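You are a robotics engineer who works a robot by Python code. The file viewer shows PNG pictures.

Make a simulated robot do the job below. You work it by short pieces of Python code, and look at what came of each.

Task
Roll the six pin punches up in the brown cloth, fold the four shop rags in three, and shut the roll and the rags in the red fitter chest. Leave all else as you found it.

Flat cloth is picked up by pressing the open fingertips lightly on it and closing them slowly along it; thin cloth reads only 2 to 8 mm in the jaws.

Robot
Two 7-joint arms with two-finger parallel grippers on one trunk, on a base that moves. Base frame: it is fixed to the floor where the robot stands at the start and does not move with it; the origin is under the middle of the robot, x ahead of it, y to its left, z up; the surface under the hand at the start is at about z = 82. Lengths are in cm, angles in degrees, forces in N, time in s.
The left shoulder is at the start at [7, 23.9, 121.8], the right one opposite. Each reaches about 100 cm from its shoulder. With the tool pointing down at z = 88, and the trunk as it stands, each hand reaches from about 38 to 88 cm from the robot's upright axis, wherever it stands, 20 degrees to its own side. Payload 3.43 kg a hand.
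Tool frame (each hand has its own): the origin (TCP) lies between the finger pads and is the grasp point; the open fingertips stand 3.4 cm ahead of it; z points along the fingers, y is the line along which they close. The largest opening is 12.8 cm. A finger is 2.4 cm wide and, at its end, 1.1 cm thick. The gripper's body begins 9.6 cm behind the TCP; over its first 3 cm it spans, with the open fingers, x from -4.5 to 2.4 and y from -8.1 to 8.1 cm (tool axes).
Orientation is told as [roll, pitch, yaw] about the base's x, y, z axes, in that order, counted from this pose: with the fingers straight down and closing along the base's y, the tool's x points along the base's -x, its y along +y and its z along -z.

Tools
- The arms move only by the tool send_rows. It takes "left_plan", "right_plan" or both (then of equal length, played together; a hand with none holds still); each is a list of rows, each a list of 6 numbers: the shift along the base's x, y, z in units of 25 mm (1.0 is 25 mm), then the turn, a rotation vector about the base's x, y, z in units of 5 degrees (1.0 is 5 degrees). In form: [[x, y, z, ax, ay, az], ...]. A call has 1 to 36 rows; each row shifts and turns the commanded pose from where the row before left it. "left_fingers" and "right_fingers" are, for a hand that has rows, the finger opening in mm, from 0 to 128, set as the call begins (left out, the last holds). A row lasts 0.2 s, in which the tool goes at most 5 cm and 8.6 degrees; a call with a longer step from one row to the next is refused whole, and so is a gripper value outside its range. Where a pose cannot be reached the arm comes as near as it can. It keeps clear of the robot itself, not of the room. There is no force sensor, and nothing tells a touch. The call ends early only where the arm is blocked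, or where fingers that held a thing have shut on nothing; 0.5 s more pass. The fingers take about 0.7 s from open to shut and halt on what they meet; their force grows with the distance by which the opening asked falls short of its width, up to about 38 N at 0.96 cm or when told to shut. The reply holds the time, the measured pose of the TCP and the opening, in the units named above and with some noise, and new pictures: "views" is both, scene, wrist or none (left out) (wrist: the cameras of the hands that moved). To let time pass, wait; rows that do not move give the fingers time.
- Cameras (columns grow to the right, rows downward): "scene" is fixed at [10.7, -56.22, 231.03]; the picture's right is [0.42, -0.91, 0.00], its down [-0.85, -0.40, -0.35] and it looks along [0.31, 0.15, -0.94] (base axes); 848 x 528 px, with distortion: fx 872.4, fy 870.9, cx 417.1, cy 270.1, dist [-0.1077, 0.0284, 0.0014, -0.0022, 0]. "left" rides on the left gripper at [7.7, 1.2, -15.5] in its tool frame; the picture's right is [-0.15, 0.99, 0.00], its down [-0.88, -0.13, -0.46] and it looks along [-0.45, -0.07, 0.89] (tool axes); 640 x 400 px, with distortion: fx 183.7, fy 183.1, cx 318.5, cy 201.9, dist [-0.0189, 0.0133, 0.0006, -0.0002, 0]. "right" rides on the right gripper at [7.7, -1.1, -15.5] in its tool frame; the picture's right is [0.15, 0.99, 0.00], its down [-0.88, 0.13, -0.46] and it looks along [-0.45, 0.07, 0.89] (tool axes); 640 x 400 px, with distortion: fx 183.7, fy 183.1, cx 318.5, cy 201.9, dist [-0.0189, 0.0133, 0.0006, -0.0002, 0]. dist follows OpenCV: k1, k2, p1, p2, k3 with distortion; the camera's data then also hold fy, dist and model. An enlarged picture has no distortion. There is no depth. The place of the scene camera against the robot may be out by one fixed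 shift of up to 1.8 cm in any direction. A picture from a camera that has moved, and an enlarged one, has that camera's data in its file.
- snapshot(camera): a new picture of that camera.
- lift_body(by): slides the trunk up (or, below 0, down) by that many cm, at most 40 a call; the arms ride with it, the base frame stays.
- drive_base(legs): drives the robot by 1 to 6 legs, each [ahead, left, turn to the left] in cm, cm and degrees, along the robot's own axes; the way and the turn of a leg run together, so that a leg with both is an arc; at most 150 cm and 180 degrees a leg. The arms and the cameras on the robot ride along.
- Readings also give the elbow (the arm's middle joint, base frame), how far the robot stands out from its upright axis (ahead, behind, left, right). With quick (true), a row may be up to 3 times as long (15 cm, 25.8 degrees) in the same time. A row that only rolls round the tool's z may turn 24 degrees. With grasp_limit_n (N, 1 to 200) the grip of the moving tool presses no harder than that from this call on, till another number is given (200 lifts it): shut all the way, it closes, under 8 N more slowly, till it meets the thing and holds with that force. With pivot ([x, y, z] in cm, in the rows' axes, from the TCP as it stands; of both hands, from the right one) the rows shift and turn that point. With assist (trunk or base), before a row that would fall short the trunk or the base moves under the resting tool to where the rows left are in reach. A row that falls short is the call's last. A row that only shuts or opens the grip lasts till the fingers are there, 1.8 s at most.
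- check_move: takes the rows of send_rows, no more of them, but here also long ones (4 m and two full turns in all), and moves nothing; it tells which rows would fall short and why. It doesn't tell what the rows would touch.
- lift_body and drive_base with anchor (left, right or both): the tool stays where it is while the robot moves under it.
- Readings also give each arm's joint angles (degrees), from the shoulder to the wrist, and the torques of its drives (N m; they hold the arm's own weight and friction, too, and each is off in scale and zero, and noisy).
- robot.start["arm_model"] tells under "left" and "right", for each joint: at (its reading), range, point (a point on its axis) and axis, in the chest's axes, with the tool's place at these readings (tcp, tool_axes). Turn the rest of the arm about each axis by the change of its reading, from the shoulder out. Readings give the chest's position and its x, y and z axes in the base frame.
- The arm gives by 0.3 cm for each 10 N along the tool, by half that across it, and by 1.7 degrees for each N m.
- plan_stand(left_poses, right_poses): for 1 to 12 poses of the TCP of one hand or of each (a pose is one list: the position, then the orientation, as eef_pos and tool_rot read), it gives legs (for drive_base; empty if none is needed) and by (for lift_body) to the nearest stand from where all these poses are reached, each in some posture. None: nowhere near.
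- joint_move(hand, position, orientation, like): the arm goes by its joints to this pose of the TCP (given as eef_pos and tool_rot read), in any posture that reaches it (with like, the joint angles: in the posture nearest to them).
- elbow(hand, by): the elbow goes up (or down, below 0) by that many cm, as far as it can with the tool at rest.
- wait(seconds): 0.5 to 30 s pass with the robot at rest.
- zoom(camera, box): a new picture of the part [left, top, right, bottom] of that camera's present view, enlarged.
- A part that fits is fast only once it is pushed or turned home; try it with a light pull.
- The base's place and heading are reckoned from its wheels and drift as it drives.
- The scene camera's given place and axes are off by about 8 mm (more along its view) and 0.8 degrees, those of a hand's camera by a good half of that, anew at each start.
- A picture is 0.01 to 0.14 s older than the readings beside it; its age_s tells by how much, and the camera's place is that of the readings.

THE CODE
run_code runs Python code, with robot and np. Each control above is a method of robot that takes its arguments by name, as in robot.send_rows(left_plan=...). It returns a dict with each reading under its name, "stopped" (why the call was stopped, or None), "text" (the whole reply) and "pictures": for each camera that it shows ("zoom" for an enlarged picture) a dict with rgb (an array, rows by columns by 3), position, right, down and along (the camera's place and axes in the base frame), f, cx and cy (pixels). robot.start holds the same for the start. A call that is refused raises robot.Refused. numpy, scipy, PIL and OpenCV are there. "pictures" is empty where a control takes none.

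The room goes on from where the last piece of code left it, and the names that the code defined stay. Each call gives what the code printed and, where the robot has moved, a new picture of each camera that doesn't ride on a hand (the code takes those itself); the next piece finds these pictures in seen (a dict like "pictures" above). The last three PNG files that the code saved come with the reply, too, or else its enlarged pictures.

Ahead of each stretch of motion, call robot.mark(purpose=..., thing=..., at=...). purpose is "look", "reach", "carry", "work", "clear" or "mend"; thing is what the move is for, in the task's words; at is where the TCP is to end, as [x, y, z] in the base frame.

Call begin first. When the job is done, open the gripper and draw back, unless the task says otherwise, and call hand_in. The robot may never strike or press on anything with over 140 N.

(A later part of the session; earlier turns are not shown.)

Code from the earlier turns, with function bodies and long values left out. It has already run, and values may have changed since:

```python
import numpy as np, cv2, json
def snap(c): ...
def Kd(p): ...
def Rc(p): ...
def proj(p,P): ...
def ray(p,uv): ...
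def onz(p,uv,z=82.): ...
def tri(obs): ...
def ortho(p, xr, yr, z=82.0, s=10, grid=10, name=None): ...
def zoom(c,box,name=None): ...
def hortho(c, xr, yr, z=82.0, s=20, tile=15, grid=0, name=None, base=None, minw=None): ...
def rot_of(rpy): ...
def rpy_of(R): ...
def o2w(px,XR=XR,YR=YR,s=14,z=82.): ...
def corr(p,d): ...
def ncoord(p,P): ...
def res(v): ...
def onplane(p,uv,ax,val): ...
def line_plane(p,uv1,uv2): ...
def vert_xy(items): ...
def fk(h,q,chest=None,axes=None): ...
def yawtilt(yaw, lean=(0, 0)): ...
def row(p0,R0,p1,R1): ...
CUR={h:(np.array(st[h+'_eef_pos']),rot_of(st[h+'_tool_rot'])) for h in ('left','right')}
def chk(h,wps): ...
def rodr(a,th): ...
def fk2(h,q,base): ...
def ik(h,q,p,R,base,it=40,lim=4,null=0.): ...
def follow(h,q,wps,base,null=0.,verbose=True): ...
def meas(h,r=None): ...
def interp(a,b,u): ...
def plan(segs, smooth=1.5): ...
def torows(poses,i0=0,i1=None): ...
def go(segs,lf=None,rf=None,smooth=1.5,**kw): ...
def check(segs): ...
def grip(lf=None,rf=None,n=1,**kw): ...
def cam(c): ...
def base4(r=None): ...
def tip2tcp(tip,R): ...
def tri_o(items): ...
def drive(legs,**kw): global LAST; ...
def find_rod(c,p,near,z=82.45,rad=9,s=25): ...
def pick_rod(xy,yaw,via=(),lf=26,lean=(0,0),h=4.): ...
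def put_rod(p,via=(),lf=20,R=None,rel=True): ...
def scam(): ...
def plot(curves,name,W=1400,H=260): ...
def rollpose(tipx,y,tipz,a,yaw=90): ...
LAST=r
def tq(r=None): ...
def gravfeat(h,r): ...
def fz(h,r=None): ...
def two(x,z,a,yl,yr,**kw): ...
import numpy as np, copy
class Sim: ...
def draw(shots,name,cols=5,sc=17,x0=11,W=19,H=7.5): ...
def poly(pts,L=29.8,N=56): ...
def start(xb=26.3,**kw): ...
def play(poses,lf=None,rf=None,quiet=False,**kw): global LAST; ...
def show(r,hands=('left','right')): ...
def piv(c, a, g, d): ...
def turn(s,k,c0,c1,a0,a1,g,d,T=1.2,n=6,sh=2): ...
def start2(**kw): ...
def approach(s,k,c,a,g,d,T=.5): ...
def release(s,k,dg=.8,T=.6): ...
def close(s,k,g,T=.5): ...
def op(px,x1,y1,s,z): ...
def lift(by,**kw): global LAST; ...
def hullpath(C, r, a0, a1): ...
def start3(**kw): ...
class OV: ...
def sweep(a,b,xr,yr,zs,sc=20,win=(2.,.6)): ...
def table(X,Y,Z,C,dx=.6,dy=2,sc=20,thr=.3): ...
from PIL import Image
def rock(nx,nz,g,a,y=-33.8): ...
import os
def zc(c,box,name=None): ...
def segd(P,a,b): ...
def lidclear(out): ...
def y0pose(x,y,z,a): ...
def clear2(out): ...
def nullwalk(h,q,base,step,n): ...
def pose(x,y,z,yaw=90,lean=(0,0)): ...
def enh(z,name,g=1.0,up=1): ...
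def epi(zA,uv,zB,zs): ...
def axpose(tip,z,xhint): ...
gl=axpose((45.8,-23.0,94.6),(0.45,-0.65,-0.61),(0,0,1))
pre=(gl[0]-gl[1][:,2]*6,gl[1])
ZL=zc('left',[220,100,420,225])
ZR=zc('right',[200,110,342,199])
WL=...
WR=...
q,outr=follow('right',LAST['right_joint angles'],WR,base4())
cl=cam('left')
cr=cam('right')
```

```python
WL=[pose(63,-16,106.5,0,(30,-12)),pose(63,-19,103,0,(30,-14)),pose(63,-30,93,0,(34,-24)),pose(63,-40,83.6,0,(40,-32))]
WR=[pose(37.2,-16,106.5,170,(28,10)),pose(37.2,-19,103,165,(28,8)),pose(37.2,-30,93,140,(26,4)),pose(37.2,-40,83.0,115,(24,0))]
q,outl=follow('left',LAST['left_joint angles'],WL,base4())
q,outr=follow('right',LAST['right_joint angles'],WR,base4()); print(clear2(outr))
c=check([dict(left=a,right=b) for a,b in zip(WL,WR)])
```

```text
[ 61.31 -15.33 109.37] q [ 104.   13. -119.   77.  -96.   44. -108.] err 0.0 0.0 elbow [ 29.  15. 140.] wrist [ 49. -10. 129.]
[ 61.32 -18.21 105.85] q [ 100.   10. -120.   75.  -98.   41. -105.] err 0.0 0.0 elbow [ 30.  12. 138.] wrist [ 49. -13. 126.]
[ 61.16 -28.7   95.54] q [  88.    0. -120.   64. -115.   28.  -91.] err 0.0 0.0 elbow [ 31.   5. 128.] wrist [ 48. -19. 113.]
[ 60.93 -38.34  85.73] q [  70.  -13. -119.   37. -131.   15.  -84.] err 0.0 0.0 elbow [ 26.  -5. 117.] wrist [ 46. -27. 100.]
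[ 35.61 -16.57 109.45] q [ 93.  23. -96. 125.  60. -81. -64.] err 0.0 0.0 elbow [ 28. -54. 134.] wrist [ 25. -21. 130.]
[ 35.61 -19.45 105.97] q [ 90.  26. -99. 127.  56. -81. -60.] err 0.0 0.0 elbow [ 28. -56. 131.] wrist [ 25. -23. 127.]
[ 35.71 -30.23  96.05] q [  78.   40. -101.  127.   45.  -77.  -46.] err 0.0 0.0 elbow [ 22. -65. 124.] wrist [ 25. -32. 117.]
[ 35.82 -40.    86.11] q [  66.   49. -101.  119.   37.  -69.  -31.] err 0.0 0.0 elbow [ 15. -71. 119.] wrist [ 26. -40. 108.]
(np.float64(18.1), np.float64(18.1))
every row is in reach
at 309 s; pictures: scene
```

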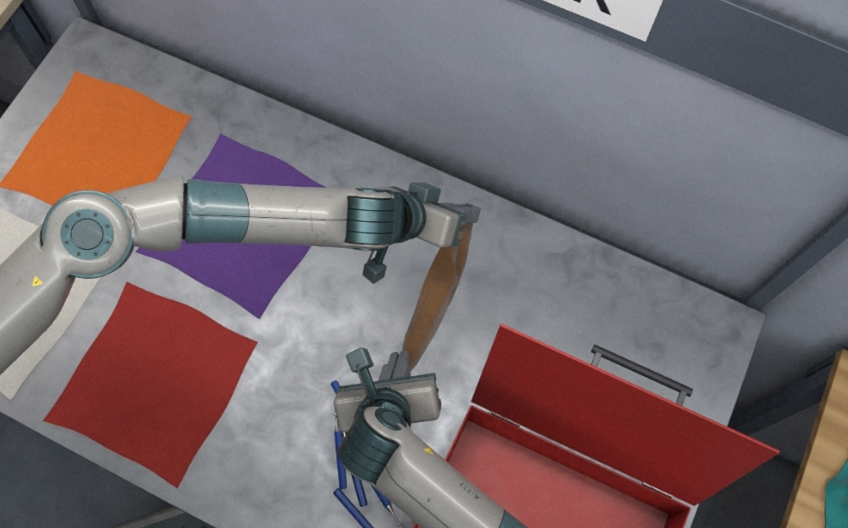

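```python
robot.mark(purpose='mend',thing='brown cloth',at=[60.9,-38.3,85.7])
WL[0]=pose(63,-17,107,0,(30,-12)); WR[0]=pose(37.2,-17,107,170,(28,10))
r=go([dict(left=WL[0],right=WR[0],v=4.5)],smooth=2,quiet=True)
r=go([dict(left=a,right=b,v=2.8) for a,b in zip(WL[1:],WR[1:])],smooth=2)
cl=cam('left');cr=cam('right')
Image.fromarray(np.vstack([cl['rgb'],cr['rgb']])).resize((960,1200),Image.BICUBIC).save('h.png')
ZS=zc('scene',[280,180,520,400],'s.png')
```

```text
left [ 61.18 -38.46  85.68] [-37.8 -37.3  13.3] gap 0.2 dev [ 0.25 -0.12 -0.05] 0.2 q [  71  -14 -118   35 -127   15  -89] Fz 0.2
right [ 35.79 -40.02  86.12] [-22.   10.  113.1] gap 0.2 dev [-0.03 -0.02  0.01] 0.1 q [  66   49 -101  120   36  -70  -30] Fz 1.2
t 315.8 stopped None base [-19.56, -15.94, 0.0] chest z 131.62 {}
at 316 s; pictures: scene, h.png, s.png
```

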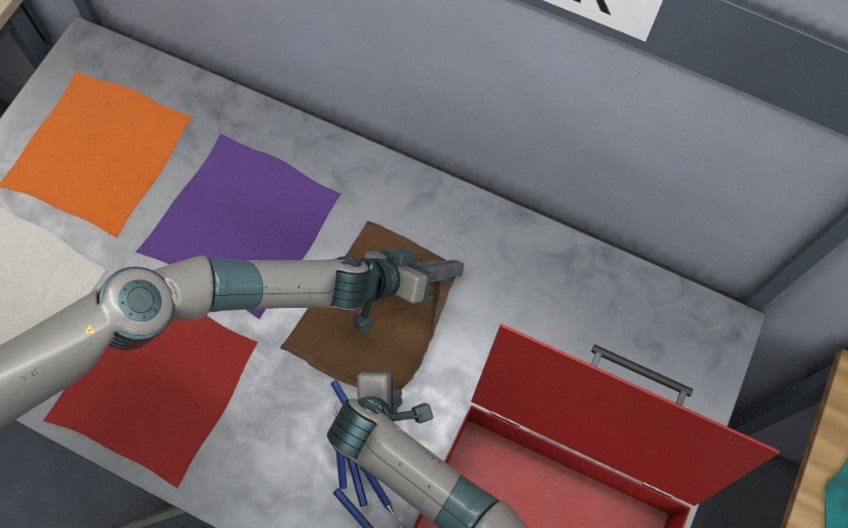

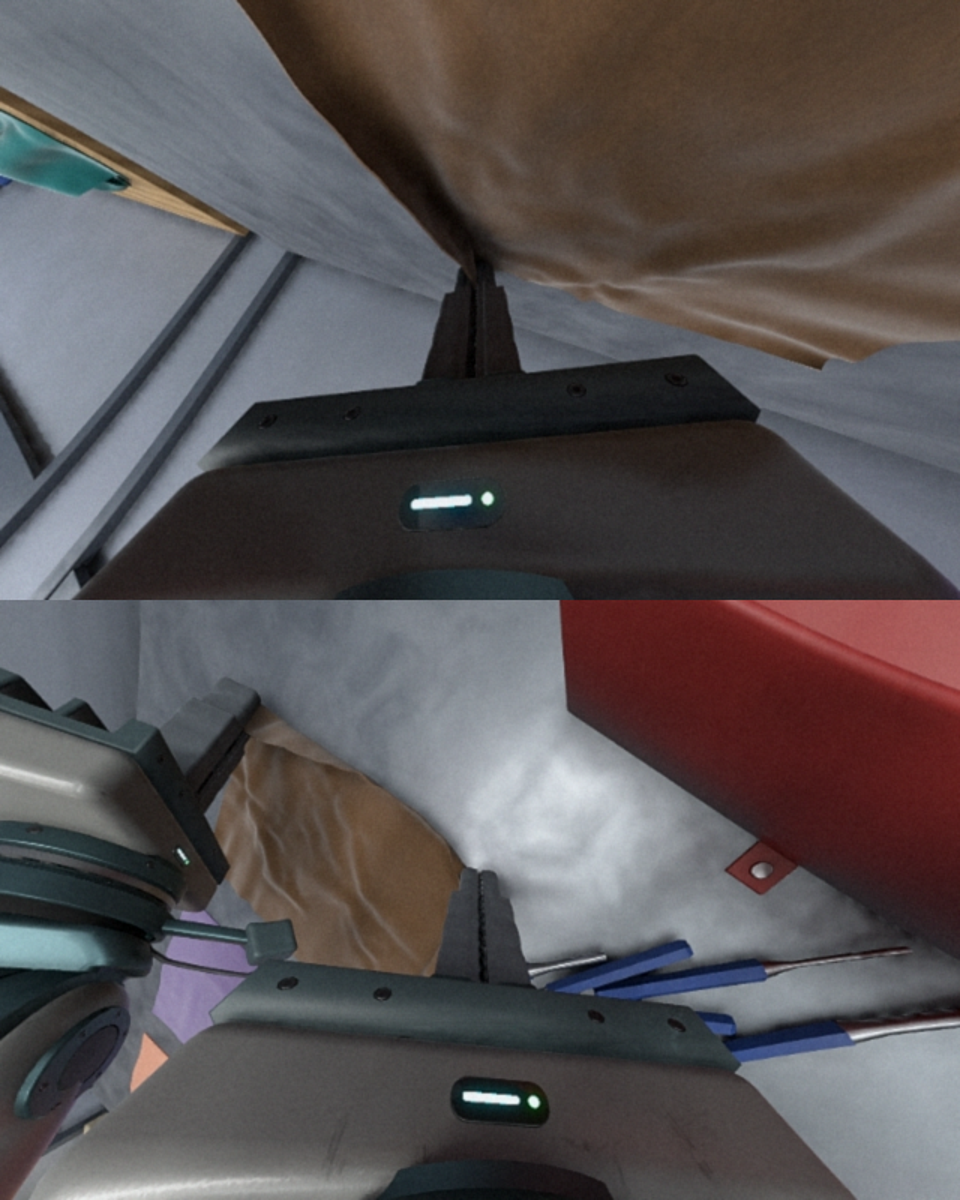

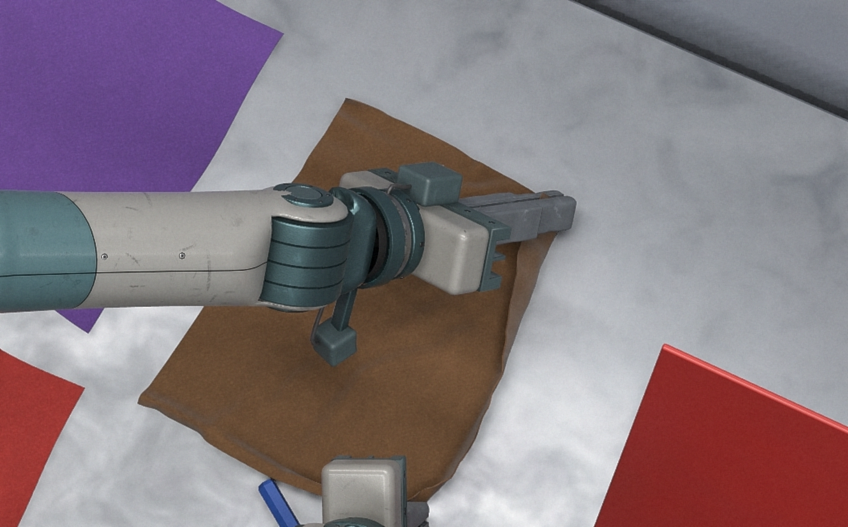

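```python
robot.mark(purpose='clear',thing='brown cloth',at=[48,-8,100])
r=go([dict(left=pose(63,-40,83.8,0,(40,-32)),n=2)],lf=13,smooth=.01,quiet=True)
r=go([dict(left=pose(60.3,-42.5,83.7,0,(38,-30)),v=1.2),dict(left=pose(58.5,-43.5,86.5,0,(37,-28)),v=1.8)],smooth=1,quiet=True)
r=grip(rf=16,quiet=True)
r=go([dict(right=pose(35.8,-40.6,84.3,115,(24,0)),left=pose(57.5,-41,91,0,(36,-26)),v=2.5),
      dict(right=pose(33,-39,91,90,(12,0)),left=pose(54,-25,96,35,(22,-12)),v=4),
      dict(right=pose(30,-36,93,60,(0,0)),left=pose(47,-5,96,80,(5,0)),v=4.5)],smooth=2)
cr=cam('right'); cs=scam()
o=hortho('scene',(32,70),(-46,-12),z=82.2,s=24,grid=2,name='a.png',base=cs)
o=hortho('right',(8,40),(-54,-24),z=82.7,s=30,tile=11,grid=2,name='b.png',base=cr)
```

```text
left [46.76 -4.93 99.34] [-4.9 -0.8 80.2] gap 1.3 dev [ 0.06  0.07 -0.05] 0.2 q [  93   25 -109   91  -92   71  -33] Fz 0.5
right [ 29.97 -35.96  96.44] [-0.1  0.1 59.9] gap 1.6 dev [-0.03  0.04  0.04] 0.2 q [ 72  45 -86 122  74 -89  17] Fz 1.4
t 324.8 stopped None base [-19.56, -15.94, 0.0] chest z 131.69 {}
at 325 s; pictures: scene, a.png, b.png
```

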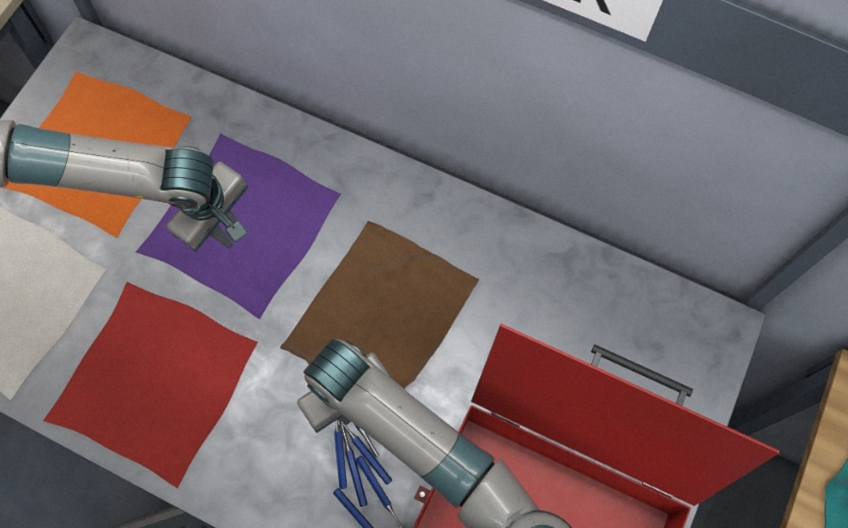

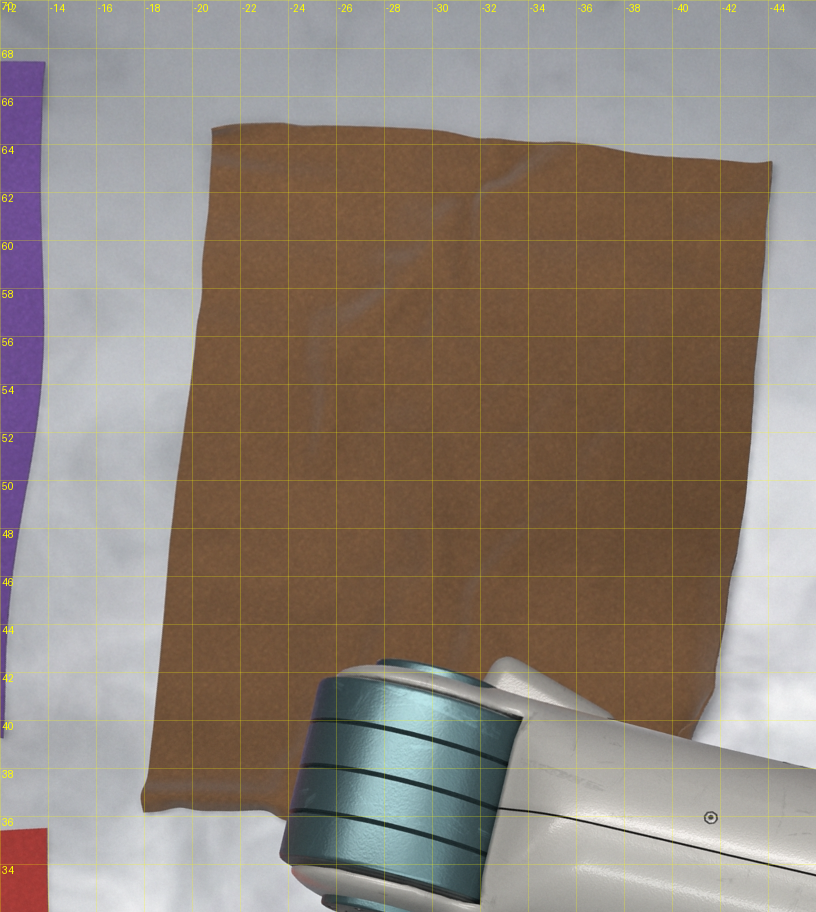

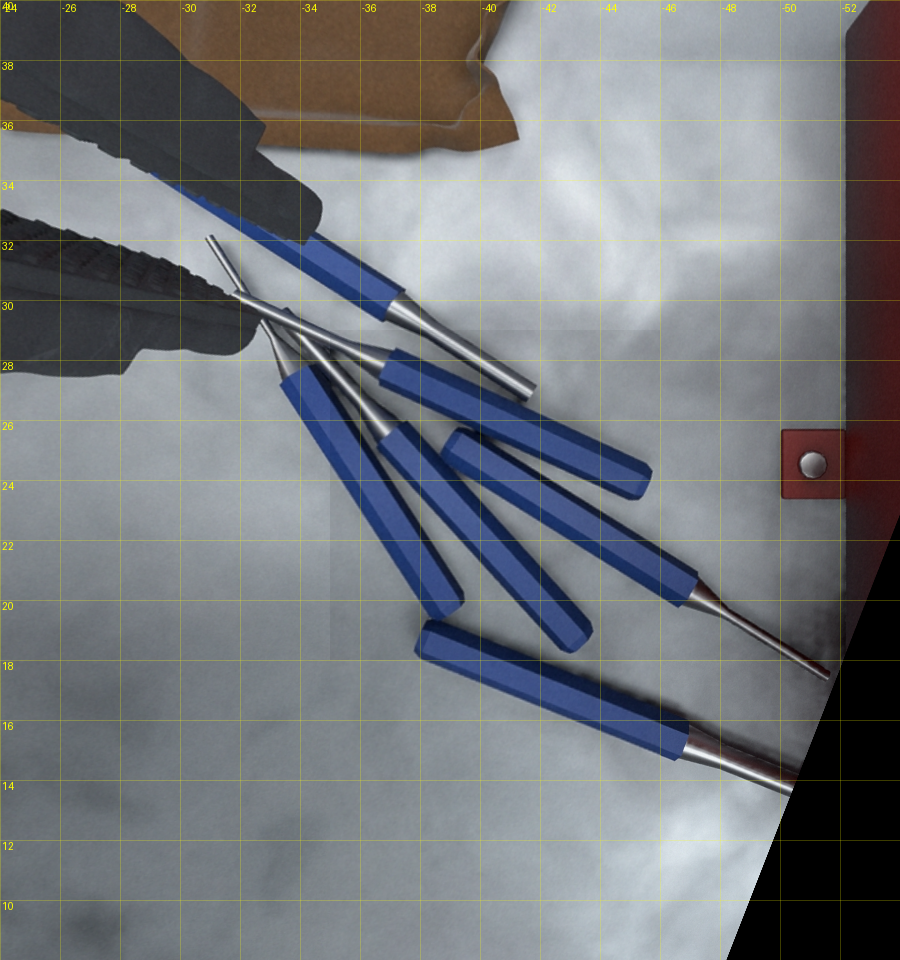

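```python
DR=np.array([0.25,0.17,0.])
def o2(px): return np.array([40-px[1]/30,-24-px[0]/30])
sh6=o2((396,306)); d6=o2((532,393))-sh6; d6/=np.linalg.norm(d6)
ROD={'P6':(sh6-9.45*d6,sh6),'P2':(o2((450,441)),o2((688,589))),'P5':(o2((647,484)),o2((388,366))),'P1':(o2((421,636)),o2((684,743))),'P3':(o2((583,642)),o2((392,434))),'P4':(o2((453,610)),o2((297,375)))}
for k,(b,s) in ROD.items(): print(k,np.round(b,2),np.round(s,2),'len %.2f'%np.linalg.norm(s-b),'ang %.1f'%np.degrees(np.arctan2(*(s-b)[::-1])))
ANG=-94.3; dP=np.array([np.cos(np.radians(ANG)),np.sin(np.radians(ANG))]); uP=np.array([-dP[1],dP[0]]); C0=np.array([44.3,-30.75]); print(uP)
def xfer(k,s,u,zt,flip=0):
    b,sh=ROD[k]; d=(sh-b)/np.linalg.norm(sh-b); g=sh-(9.45-s)*d; a=np.degrees(np.arctan2(d[1],d[0]))
    y0=(a+180)%360+flip; y1=ANG+180+flip; t=C0+u*uP+(s-7.5)*dP
    return g,y0,t,y1,zt
JOB=[('P6',5,0,82.58,0),('P2',8.3,2.94,82.58,0),('P5',4.5,1.47,83.62,-180),('P1',8,4.41,83.62,0),('P3',1.9,.735,83.8,0),('P4',5,3.675,83.8,0)]
q=LAST['right_joint angles']
for j in JOB:
    g,y0,t,y1,zt=xfer(*j); print(j[0],np.round(g,2),round(y0),np.round(t,2),round(y1))
    ym=(y0+y1)/2
    yc=np.degrees(np.arctan2(*(-fk2('right',q,base4())[1][:2,0])[::-1])); 
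    wp=[pose(*g,88,y0),pose(*g,82.4,y0)]
    if 'yprev' in dir() and j is not JOB[0]: wp=[pose(35,-36,89,(yprev+y0)/2)]+wp
    q,o1=follow('right',q,wp,base4(),verbose=False); qa=q.copy()
    q,o2_=follow('right',q,[pose(*g,88,y0),pose(35,-36,89,ym),pose(*t,87,y1),pose(*t,zt,y1)],base4(),verbose=False); yprev=y1
    print('   pick q',np.round(qa),'place q',np.round(q),clear2(o1+o2_))
```

```text
P6 [ 34.89 -29.24] [ 29.8 -37.2] len 9.45 ang -122.6
P2 [ 25.3 -39. ] [ 20.37 -46.93] len 9.34 ang -121.9
P5 [ 23.87 -45.57] [ 27.8  -36.93] len 9.49 ang 65.5
P1 [ 18.8  -38.03] [ 15.23 -46.8 ] len 9.46 ang -112.1
P3 [ 18.6  -43.43] [ 25.53 -37.07] len 9.41 ang 42.6
P4 [ 19.67 -39.1 ] [ 27.5 -33.9] len 9.40 ang 33.6
[ 1.   -0.07]
P6 [ 32.2  -33.45] 57 [ 44.49 -28.26] 86
   pick q [ 63.  39. -90. 110.  65. -81.  16.] place q [ 69.  25. -91.  84.  72. -78. -26.] (np.float64(12.5), np.float64(17.6))
P2 [ 20.97 -45.96] 58 [ 47.17 -31.77] 86
   pick q [ 58.  61. -93. 128.  58. -76.  13.] place q [ 70.  27. -90.  79.  74. -77. -32.] (np.float64(10.5), np.float64(18.0))
P5 [ 25.75 -41.44] 66 [ 45.99 -27.87] -94
   pick q [ 61.  52. -93. 122.  62. -78.   7.] place q [ 60.  22. -72.  80.  62. -90. 148.] (np.float64(11.2), np.float64(18.0))
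P1 [ 15.78 -45.46] 68 [ 48.66 -31.58] 86
   pick q [ 56.  63. -96. 136.  53. -77.  10.] place q [ 69.  26. -88.  76.  74. -79. -34.] (np.float64(10.3), np.float64(17.6))
P3 [ 19.97 -42.17] 223 [ 45.45 -25.22] 86
   pick q [  70.   54. -108.  130.   58.  -72. -140.] place q [ 69.  22. -88.  81.  72. -81. -25.] (np.float64(10.5), np.float64(16.7))
P4 [ 23.79 -36.36] 214 [ 48.15 -28.53] 86
   pick q [  71.   45. -106.  123.   61.  -74. -129.] place q [ 70.  23. -88.  76.  73. -80. -32.] (np.float64(11.6), np.float64(16.9))
at 325 s; pictures: none, as the robot has not moved
```

```python
def yawnow(h):
    x=CUR[h][1][:,0]; return np.degrees(np.arctan2(-x[1],-x[0]))
YW={'right':60.}
def pick(j,opening=19,zt=82.38):
    g,y0,t,y1,_=xfer(*j); p=CUR['right'][0]; tip=p+3.4*CUR['right'][1][:,2]; segs=[]
    robot.mark(purpose='reach',thing='pin punch',at=[round(g[0],1),round(g[1],1),round(zt+3.4,1)])
    if tip[2]<86.5:
        segs.append(dict(right=pose(tip[0],tip[1],86.8,YW['right']),v=3))
        segs.append(dict(right=pose((tip[0]+g[0])/2,(tip[1]+g[1])/2,88.5,(YW['right']+y0)/2),v=4.5,w=8.3))
    segs+=[dict(right=pose(*g,85.8,y0),v=4.5,w=8.3),dict(right=pose(*g,zt,y0),v=1.6)]
    go(segs,rf=opening,smooth=1.3,quiet=True); YW['right']=y0
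    return grip(rf=0,grasp_limit_n=20)
def place(j,dz=0):
    g,y0,t,y1,zt=xfer(*j)
    robot.mark(purpose='carry',thing='pin punch',at=[round(t[0],1),round(t[1],1),round(zt+3.4,1)])
    r=go([dict(right=pose(*g,86.3,y0),v=2.5),dict(right=pose(*((g+t)/2),88,(y0+y1)/2),v=4.5,w=8.3),dict(right=pose(*t,86.3,y1),v=4.5,w=8.3),dict(right=pose(*t,zt+dz,y1),v=1.5)],smooth=1.3); YW['right']=y1
    return r
r=pick(JOB[0])
if 1.0<r['right_finger_gap']<1.5:
    r=place(JOB[0])
    o=hortho('right',(33,53),(-46,-22),z=82.6,s=36,tile=10,grid=1,name='b.png',base=cam('right'))
```

```text
right [ 32.2  -33.37  85.85] [-0.1  0.1 57.5] gap 1.33 dev [0.   0.08 0.07] 0.2 q [ 63  39 -90 110  64 -82  16] Fz 3.8
t 327.4 stopped None base [-19.56, -15.94, 0.1] chest z 131.69 {}
right [ 44.47 -28.14  86.03] [ 0.   0.1 85.8] gap 1.33 dev [-0.02  0.12  0.05] 0.1 q [ 69  25 -91  84  72 -79 -25] Fz -0.2
t 329.7 stopped None base [-19.56, -15.94, 0.1] chest z 131.68 {}
at 330 s; pictures: scene, b.png
```

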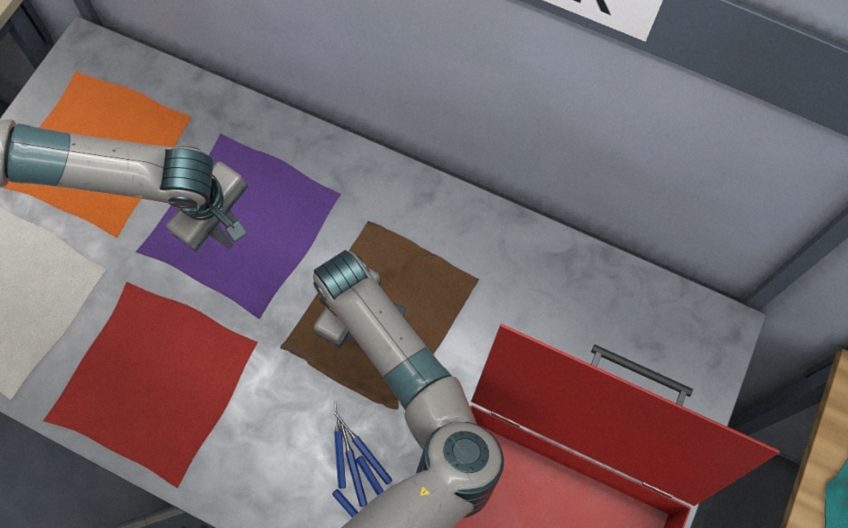

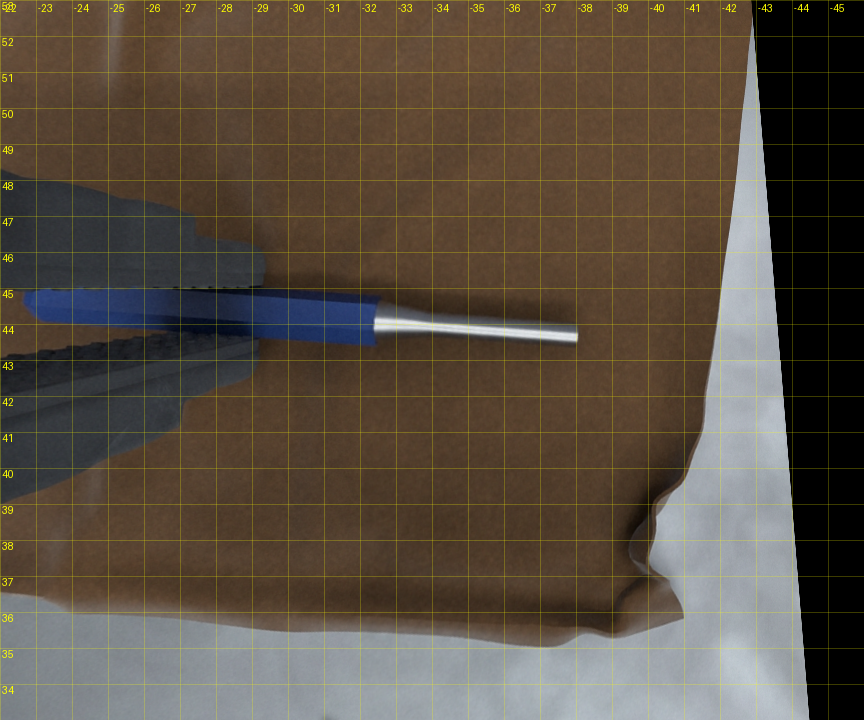

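```python
def release(o=18): 
    return grip(rf=o,quiet=True)
release()
r=pick(JOB[1],opening=18)
if 1.0<r['right_finger_gap']<1.5:
    r=place(JOB[1])
    o=hortho('right',(38,53),(-44,-20),z=82.8,s=36,tile=10,grid=1,name='b.png',base=cam('right'))
    o=hortho('scene',(12,36),(-54,-28),z=82.7,s=26,grid=2,name='a.png',base=scam())
```

```text
right [ 20.93 -45.96  85.82] [ 0.   0.  58.2] gap 1.33 dev [-0.04 -0.    0.04] 0.1 q [ 59  61 -93 129  58 -77  14] Fz 3.0
t 333.8 stopped None base [-19.56, -15.94, 0.0] chest z 131.59 {}
right [ 47.15 -31.67  86.02] [-0.2 -0.1 85.6] gap 1.33 dev [-0.02  0.1   0.04] 0.2 q [ 70  27 -90  80  74 -77 -31] Fz 0.6
t 336.9 stopped None base [-19.56, -15.94, 0.1] chest z 131.61 {}
at 337 s; pictures: scene, b.png, a.png
```

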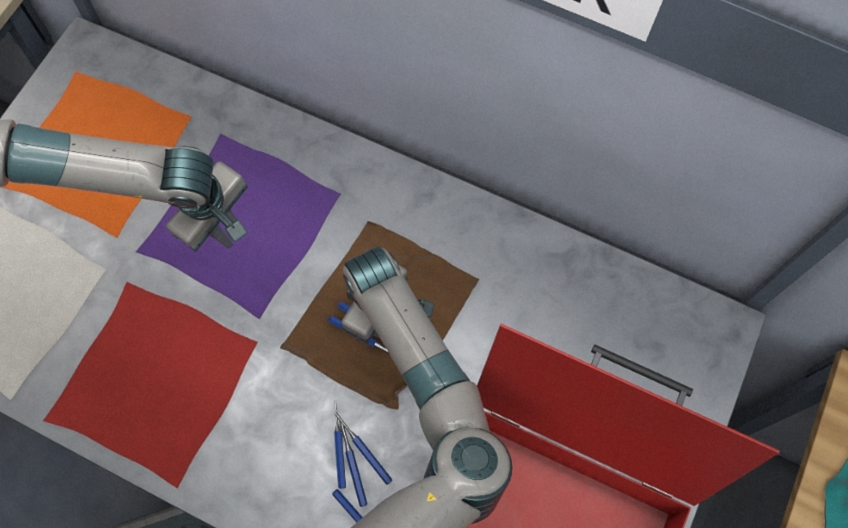

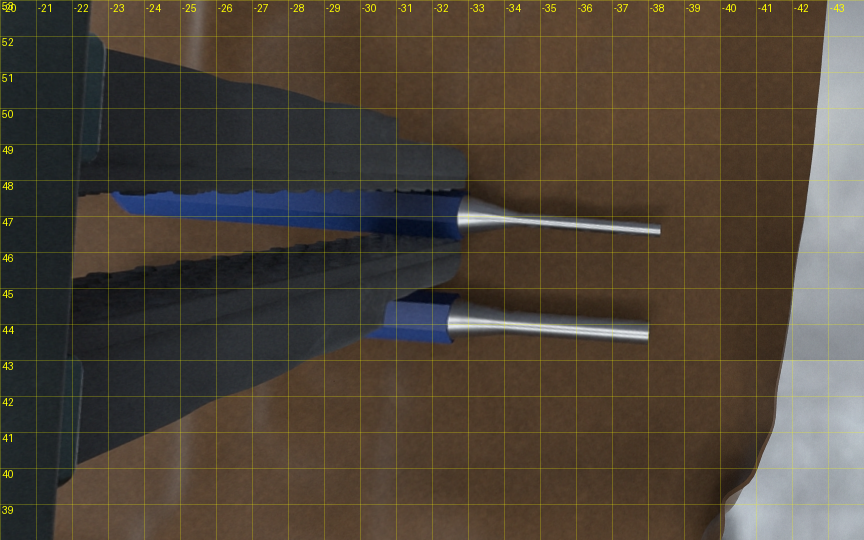

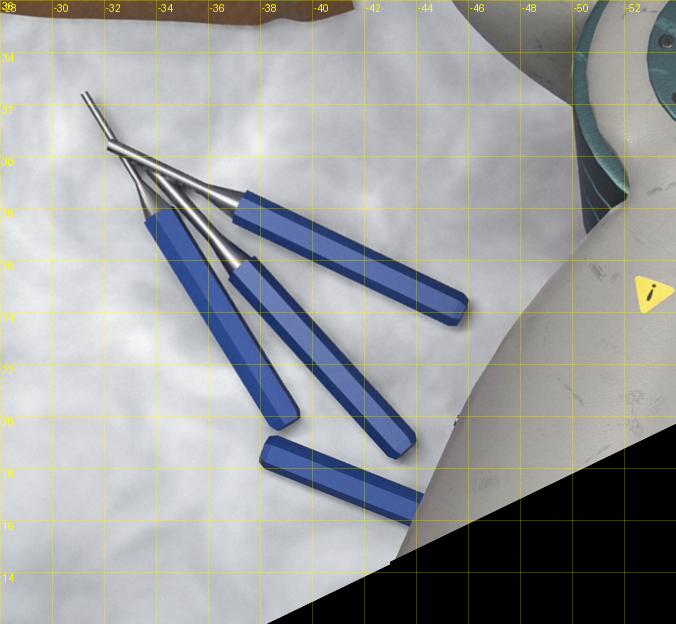

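```python
release(17.5)
r=pick(JOB[2],opening=20)
if 1.0<r['right_finger_gap']<1.5:
    r=place(JOB[2],dz=0.05)
    o=hortho('right',(40,52),(-42,-18),z=83.3,s=36,tile=8,grid=1,name='b.png',base=cam('right'))
    o=hortho('scene',(12,36),(-54,-28),z=82.7,s=26,grid=2,name='a.png',base=scam())
```

```text
right [ 25.75 -41.44  85.78] [ 0.1  0.1 65.6] gap 1.31 dev [ 0. -0.  0.] 0.2 q [ 61  52 -92 122  61 -79   7] Fz 1.3
t 341.2 stopped None base [-19.56, -15.94, 0.0] chest z 131.65 {}
right [ 46.04 -27.81  87.07] [  0.    0.4 -94.4] gap 1.31 dev [ 0.05  0.06 -0.  ] 0.4 q [ 59  22 -70  81  60 -92 148] Fz 0.7
t 346.5 stopped None base [-19.56, -15.94, 0.0] chest z 131.62 {}
at 347 s; pictures: scene, b.png, a.png
```

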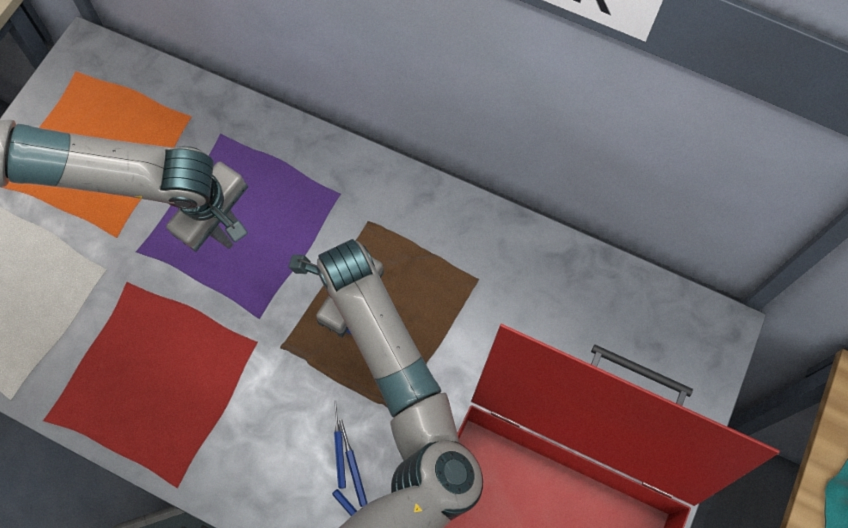

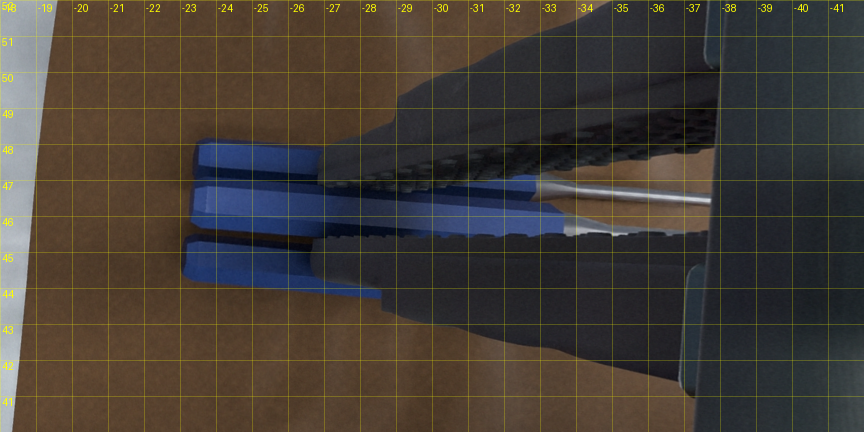

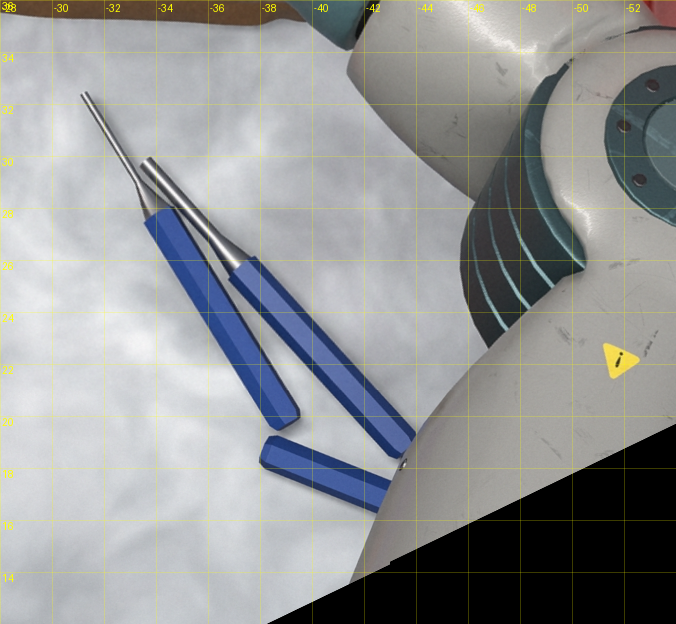

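```python
release(18)
o=hortho('right',(40,52),(-42,-18),z=82.8,s=30,tile=8,grid=1,name='a.png',base=cam('right'))
r=pick(JOB[3],opening=19)
if 1.0<r['right_finger_gap']<1.5:
    r=place(JOB[3],dz=0.05)
    o=hortho('right',(40,53),(-44,-20),z=82.8,s=36,tile=10,grid=1,name='b.png',base=cam('right'))
```

```text
right [ 15.78 -45.35  85.79] [ 0.  -0.1 67.6] gap 1.33 dev [0.   0.11 0.01] 0.3 q [ 56  62 -96 136  52 -77  11] Fz 0.9
t 354.2 stopped None base [-19.56, -15.94, 0.0] chest z 131.61 {}
right [ 48.68 -31.32  87.09] [-0.2 -0.1 85.5] gap 1.33 dev [0.02 0.26 0.02] 0.3 q [ 71  26 -90  76  74 -78 -33] Fz -0.2
t 357.7 stopped None base [-19.56, -15.94, 0.0] chest z 131.65 {}
at 358 s; pictures: scene, a.png, b.png
```

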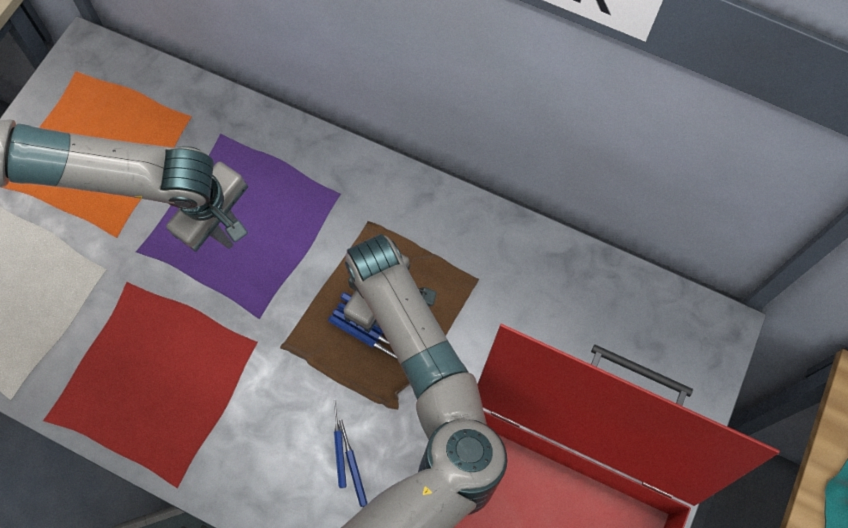

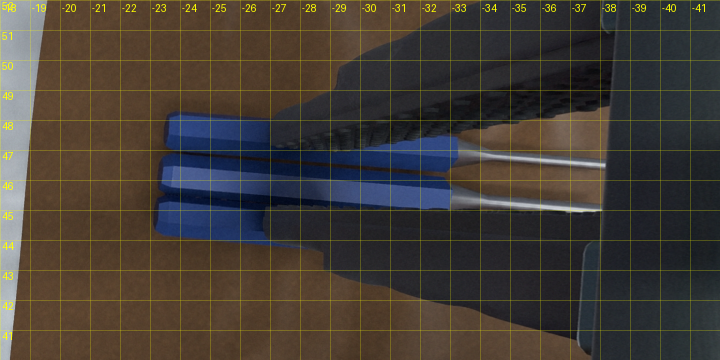

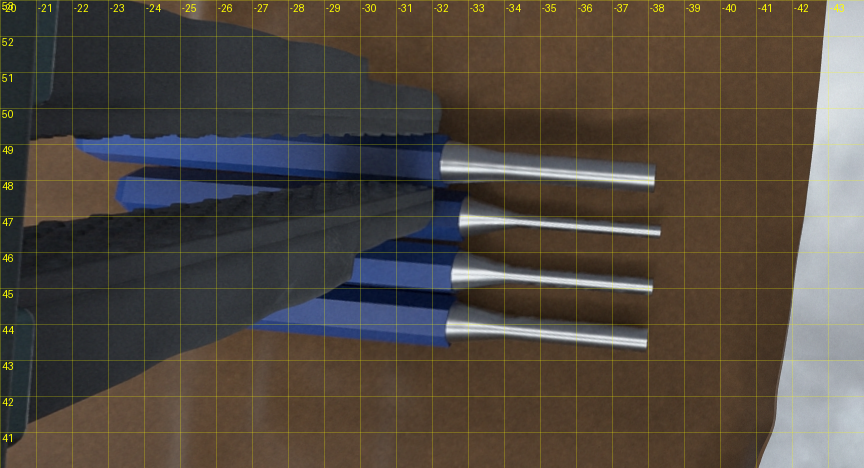

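```python
release(18)
o=hortho('right',(40,53),(-44,-20),z=82.8,s=30,tile=10,grid=1,name='a.png',base=cam('right'))
r=pick(JOB[4],opening=19)
if 1.0<r['right_finger_gap']<1.5:
    r=place(JOB[4],dz=0.3)
    o=hortho('right',(40,53),(-44,-20),z=82.8,s=36,tile=10,grid=1,name='b.png',base=cam('right'))
```

```text
right [ 19.9  -42.05  85.87] [  -0.2    0.2 -137.4] gap 1.33 dev [-0.07  0.12  0.09] 0.3 q [  72   54 -111  131   57  -71 -138] Fz 2.7
t 363.8 stopped None base [-19.56, -15.94, 0.0] chest z 131.64 {}
right [ 45.39 -25.08  87.54] [-0.1  0.1 85.5] gap 1.33 dev [-0.06  0.14  0.04] 0.2 q [ 70  22 -88  82  72 -82 -24] Fz 1.2
t 368.4 stopped None base [-19.56, -15.94, 0.0] chest z 131.61 {}
at 368 s; pictures: scene, a.png, b.png
```

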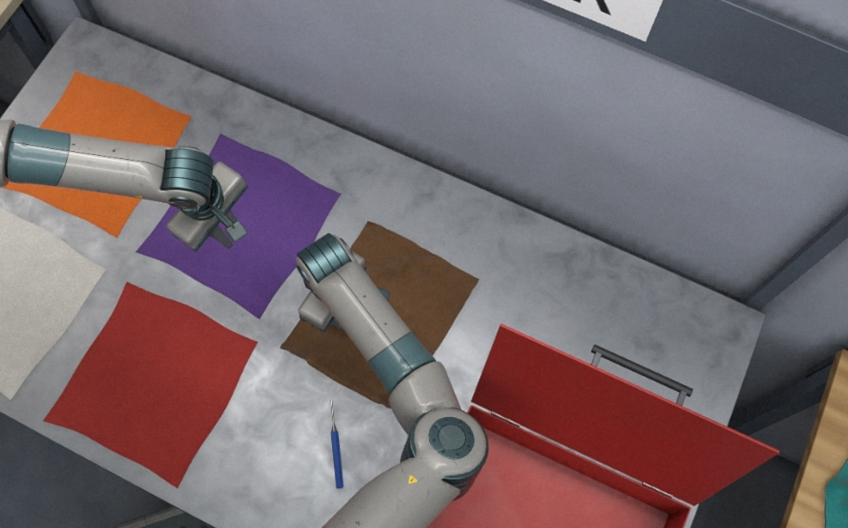

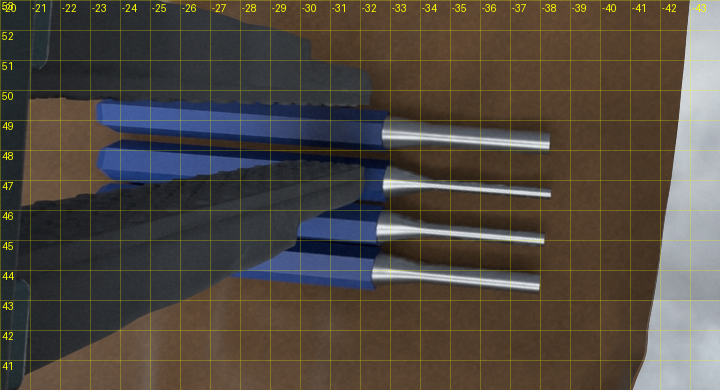

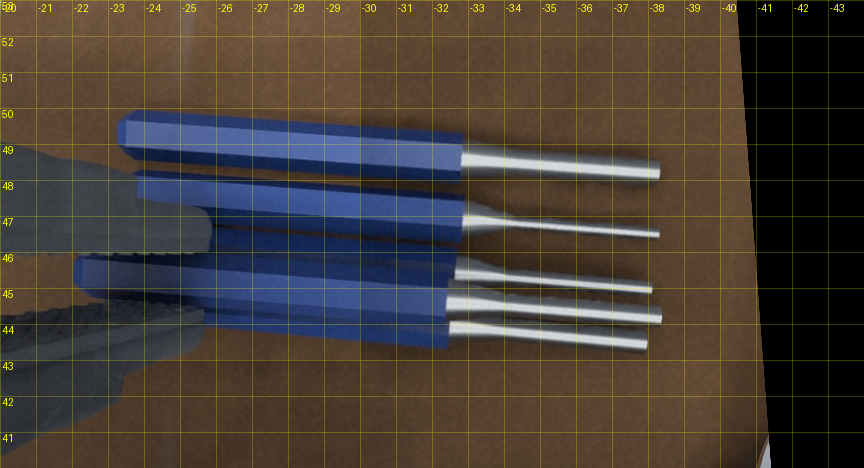

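```python
g,y0,t,y1,zt=xfer(*JOB[4])
r=go([dict(right=pose(*t,83.78,y1),n=1)],smooth=.01,quiet=True)
release(18)
cs=scam(); o=hortho('scene',(14,36),(-46,-26),z=82.6,s=30,grid=2,name='a.png',base=cs)
def rodfit(o,x1,y1,s):
    hsv=cv2.cvtColor(o,cv2.COLOR_RGB2HSV); m=(hsv[...,0]>100)&(hsv[...,0]<130)&(hsv[...,1]>90)
    n,lab,st,_=cv2.connectedComponentsWithStats(m.astype(np.uint8)); res=[]
    for i in range(1,n):
        if st[i,4]<s*s*3: continue
        I,J=np.nonzero(lab==i); P=np.c_[x1-I/s,y1-J/s]; c=P.mean(0); v=np.linalg.svd(P-c,full_matrices=False)[2][0]; t=(P-c)@v
        res.append((c+v*np.percentile(t,.2),c+v*np.percentile(t,99.8)))
    return res
print(rodfit(o,36,-26,30))
o=hortho('right',(40,53),(-42,-20),z=82.8,s=30,tile=10,grid=1,name='b.png',base=cam('right'))
```

```text
[(array([ 27.6 , -33.51]), array([ 19.58, -38.73]))]
at 370 s; pictures: scene, a.png, b.png
```

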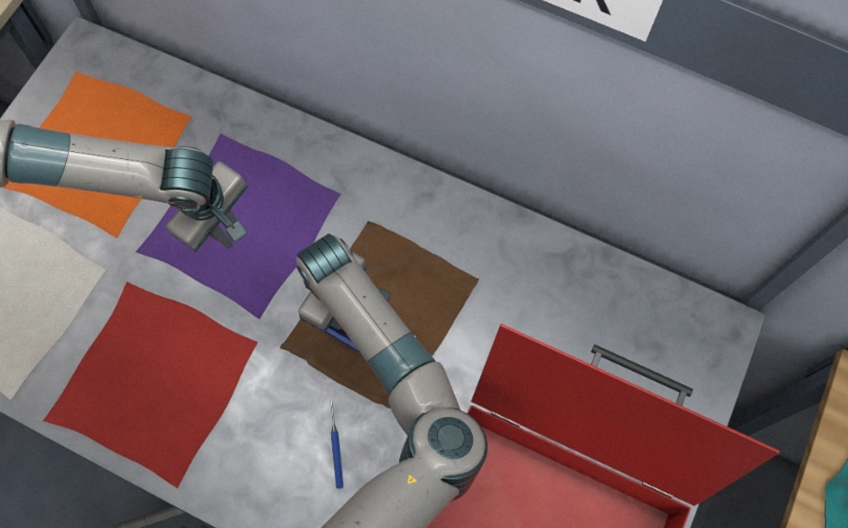

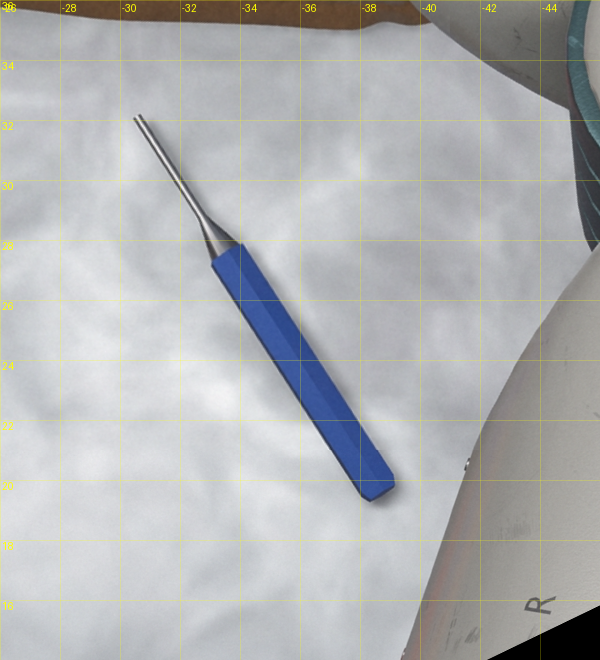

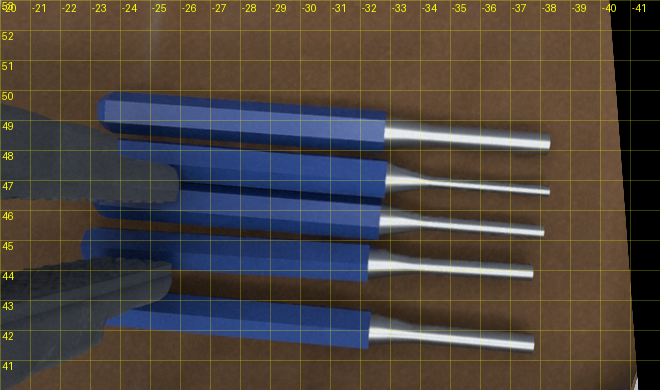

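```python
ROD['P4']=(np.array([19.45,-38.68]),np.array([27.42,-33.47]))
JOB[5]=('P4',5,2.27,83.72,0)
r=pick(JOB[5],opening=22)
if 1.0<r['right_finger_gap']<1.5:
    r=place(JOB[5],dz=0.0)
    o=hortho('right',(38,53),(-44,-20),z=82.8,s=36,tile=10,grid=1,name='b.png',base=cam('right'))
```

```text
right [ 23.65 -35.82  85.89] [  -0.1    0.2 -146.7] gap 1.33 dev [-0.05  0.08  0.11] 0.3 q [  72   44 -108  125   61  -74 -126] Fz 2.3
t 375.0 stopped None base [-19.56, -15.94, 0.0] chest z 131.62 {}
right [ 46.72 -28.19  87.19] [-0.3  0.3 85.9] gap 1.33 dev [-0.03  0.24  0.07] 0.5 q [ 70  24 -88  80  72 -81 -28] Fz 0.8
t 379.5 stopped None base [-19.56, -15.94, 0.0] chest z 131.61 {}
at 380 s; pictures: scene, b.png
```

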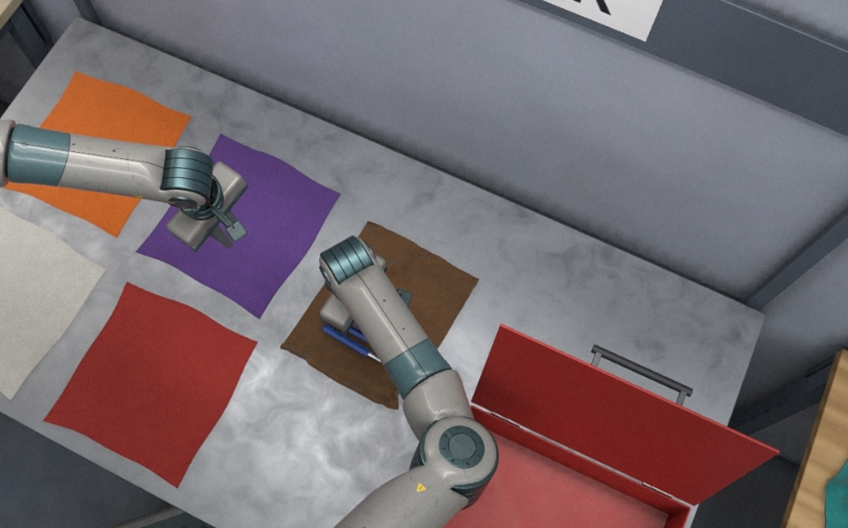

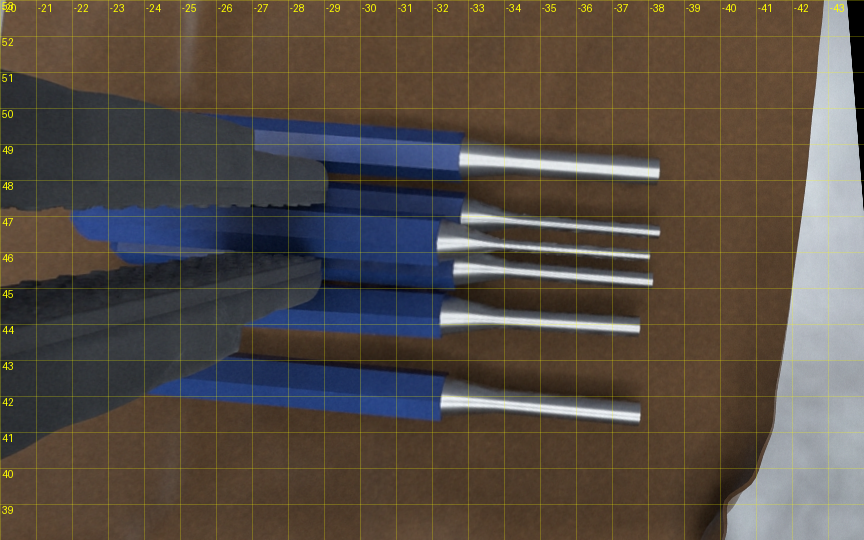

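```python
release(18)
yl,yr=-20.5,-38.4
robot.mark(purpose='reach',thing='brown cloth',at=[36,-38.4,85.3])
g,y0,t,y1,zt=xfer(*JOB[5])
r=go([dict(right=pose(*t,87,y1),left=pose(44,-7,93,84),v=3),dict(right=pose(36.2,yr,86,87),left=pose(37.2,yl,86,87),v=4)],lf=27,rf=18,smooth=1.5)
cl=cam('left');cr=cam('right')
o1=hortho('left',(32,53),(-33,-16),z=82.4,s=34,tile=9,grid=1,name='a.png',base=cl)
o2=hortho('right',(32,53),(-44,-33),z=82.4,s=34,tile=9,grid=1,name='b.png',base=cr)
Image.fromarray(np.hstack([np.array(Image.open('a.png')),np.array(Image.open('b.png'))])).save('ab.png')
os.remove('a.png'); os.remove('b.png')
Z1=zc('left',[260,60,400,210]); Z2=zc('right',[250,130,400,224]); Image.fromarray(np.vstack([cv2.resize(enh(Z1,None),(640,int(640*Z1['rgb'].shape[0]/Z1['rgb'].shape[1]))),enh(Z2,None)])).save('c.png')
```

```text
left [ 37.23 -20.52  89.36] [ 0.1 -0.2 87.1] gap 2.68 dev [ 0.03 -0.02 -0.04] 0.2 q [  84    7 -111   89  -96   68   -9] Fz 0.6
right [ 36.28 -38.23  89.42] [-0.1  0.  87.1] gap 1.84 dev [0.08 0.17 0.02] 0.1 q [ 68  43 -89 107  70 -82 -22] Fz 2.0
t 382.4 stopped None base [-19.56, -15.94, 0.1] chest z 131.49 {}
at 382 s; pictures: scene, ab.png, c.png
```

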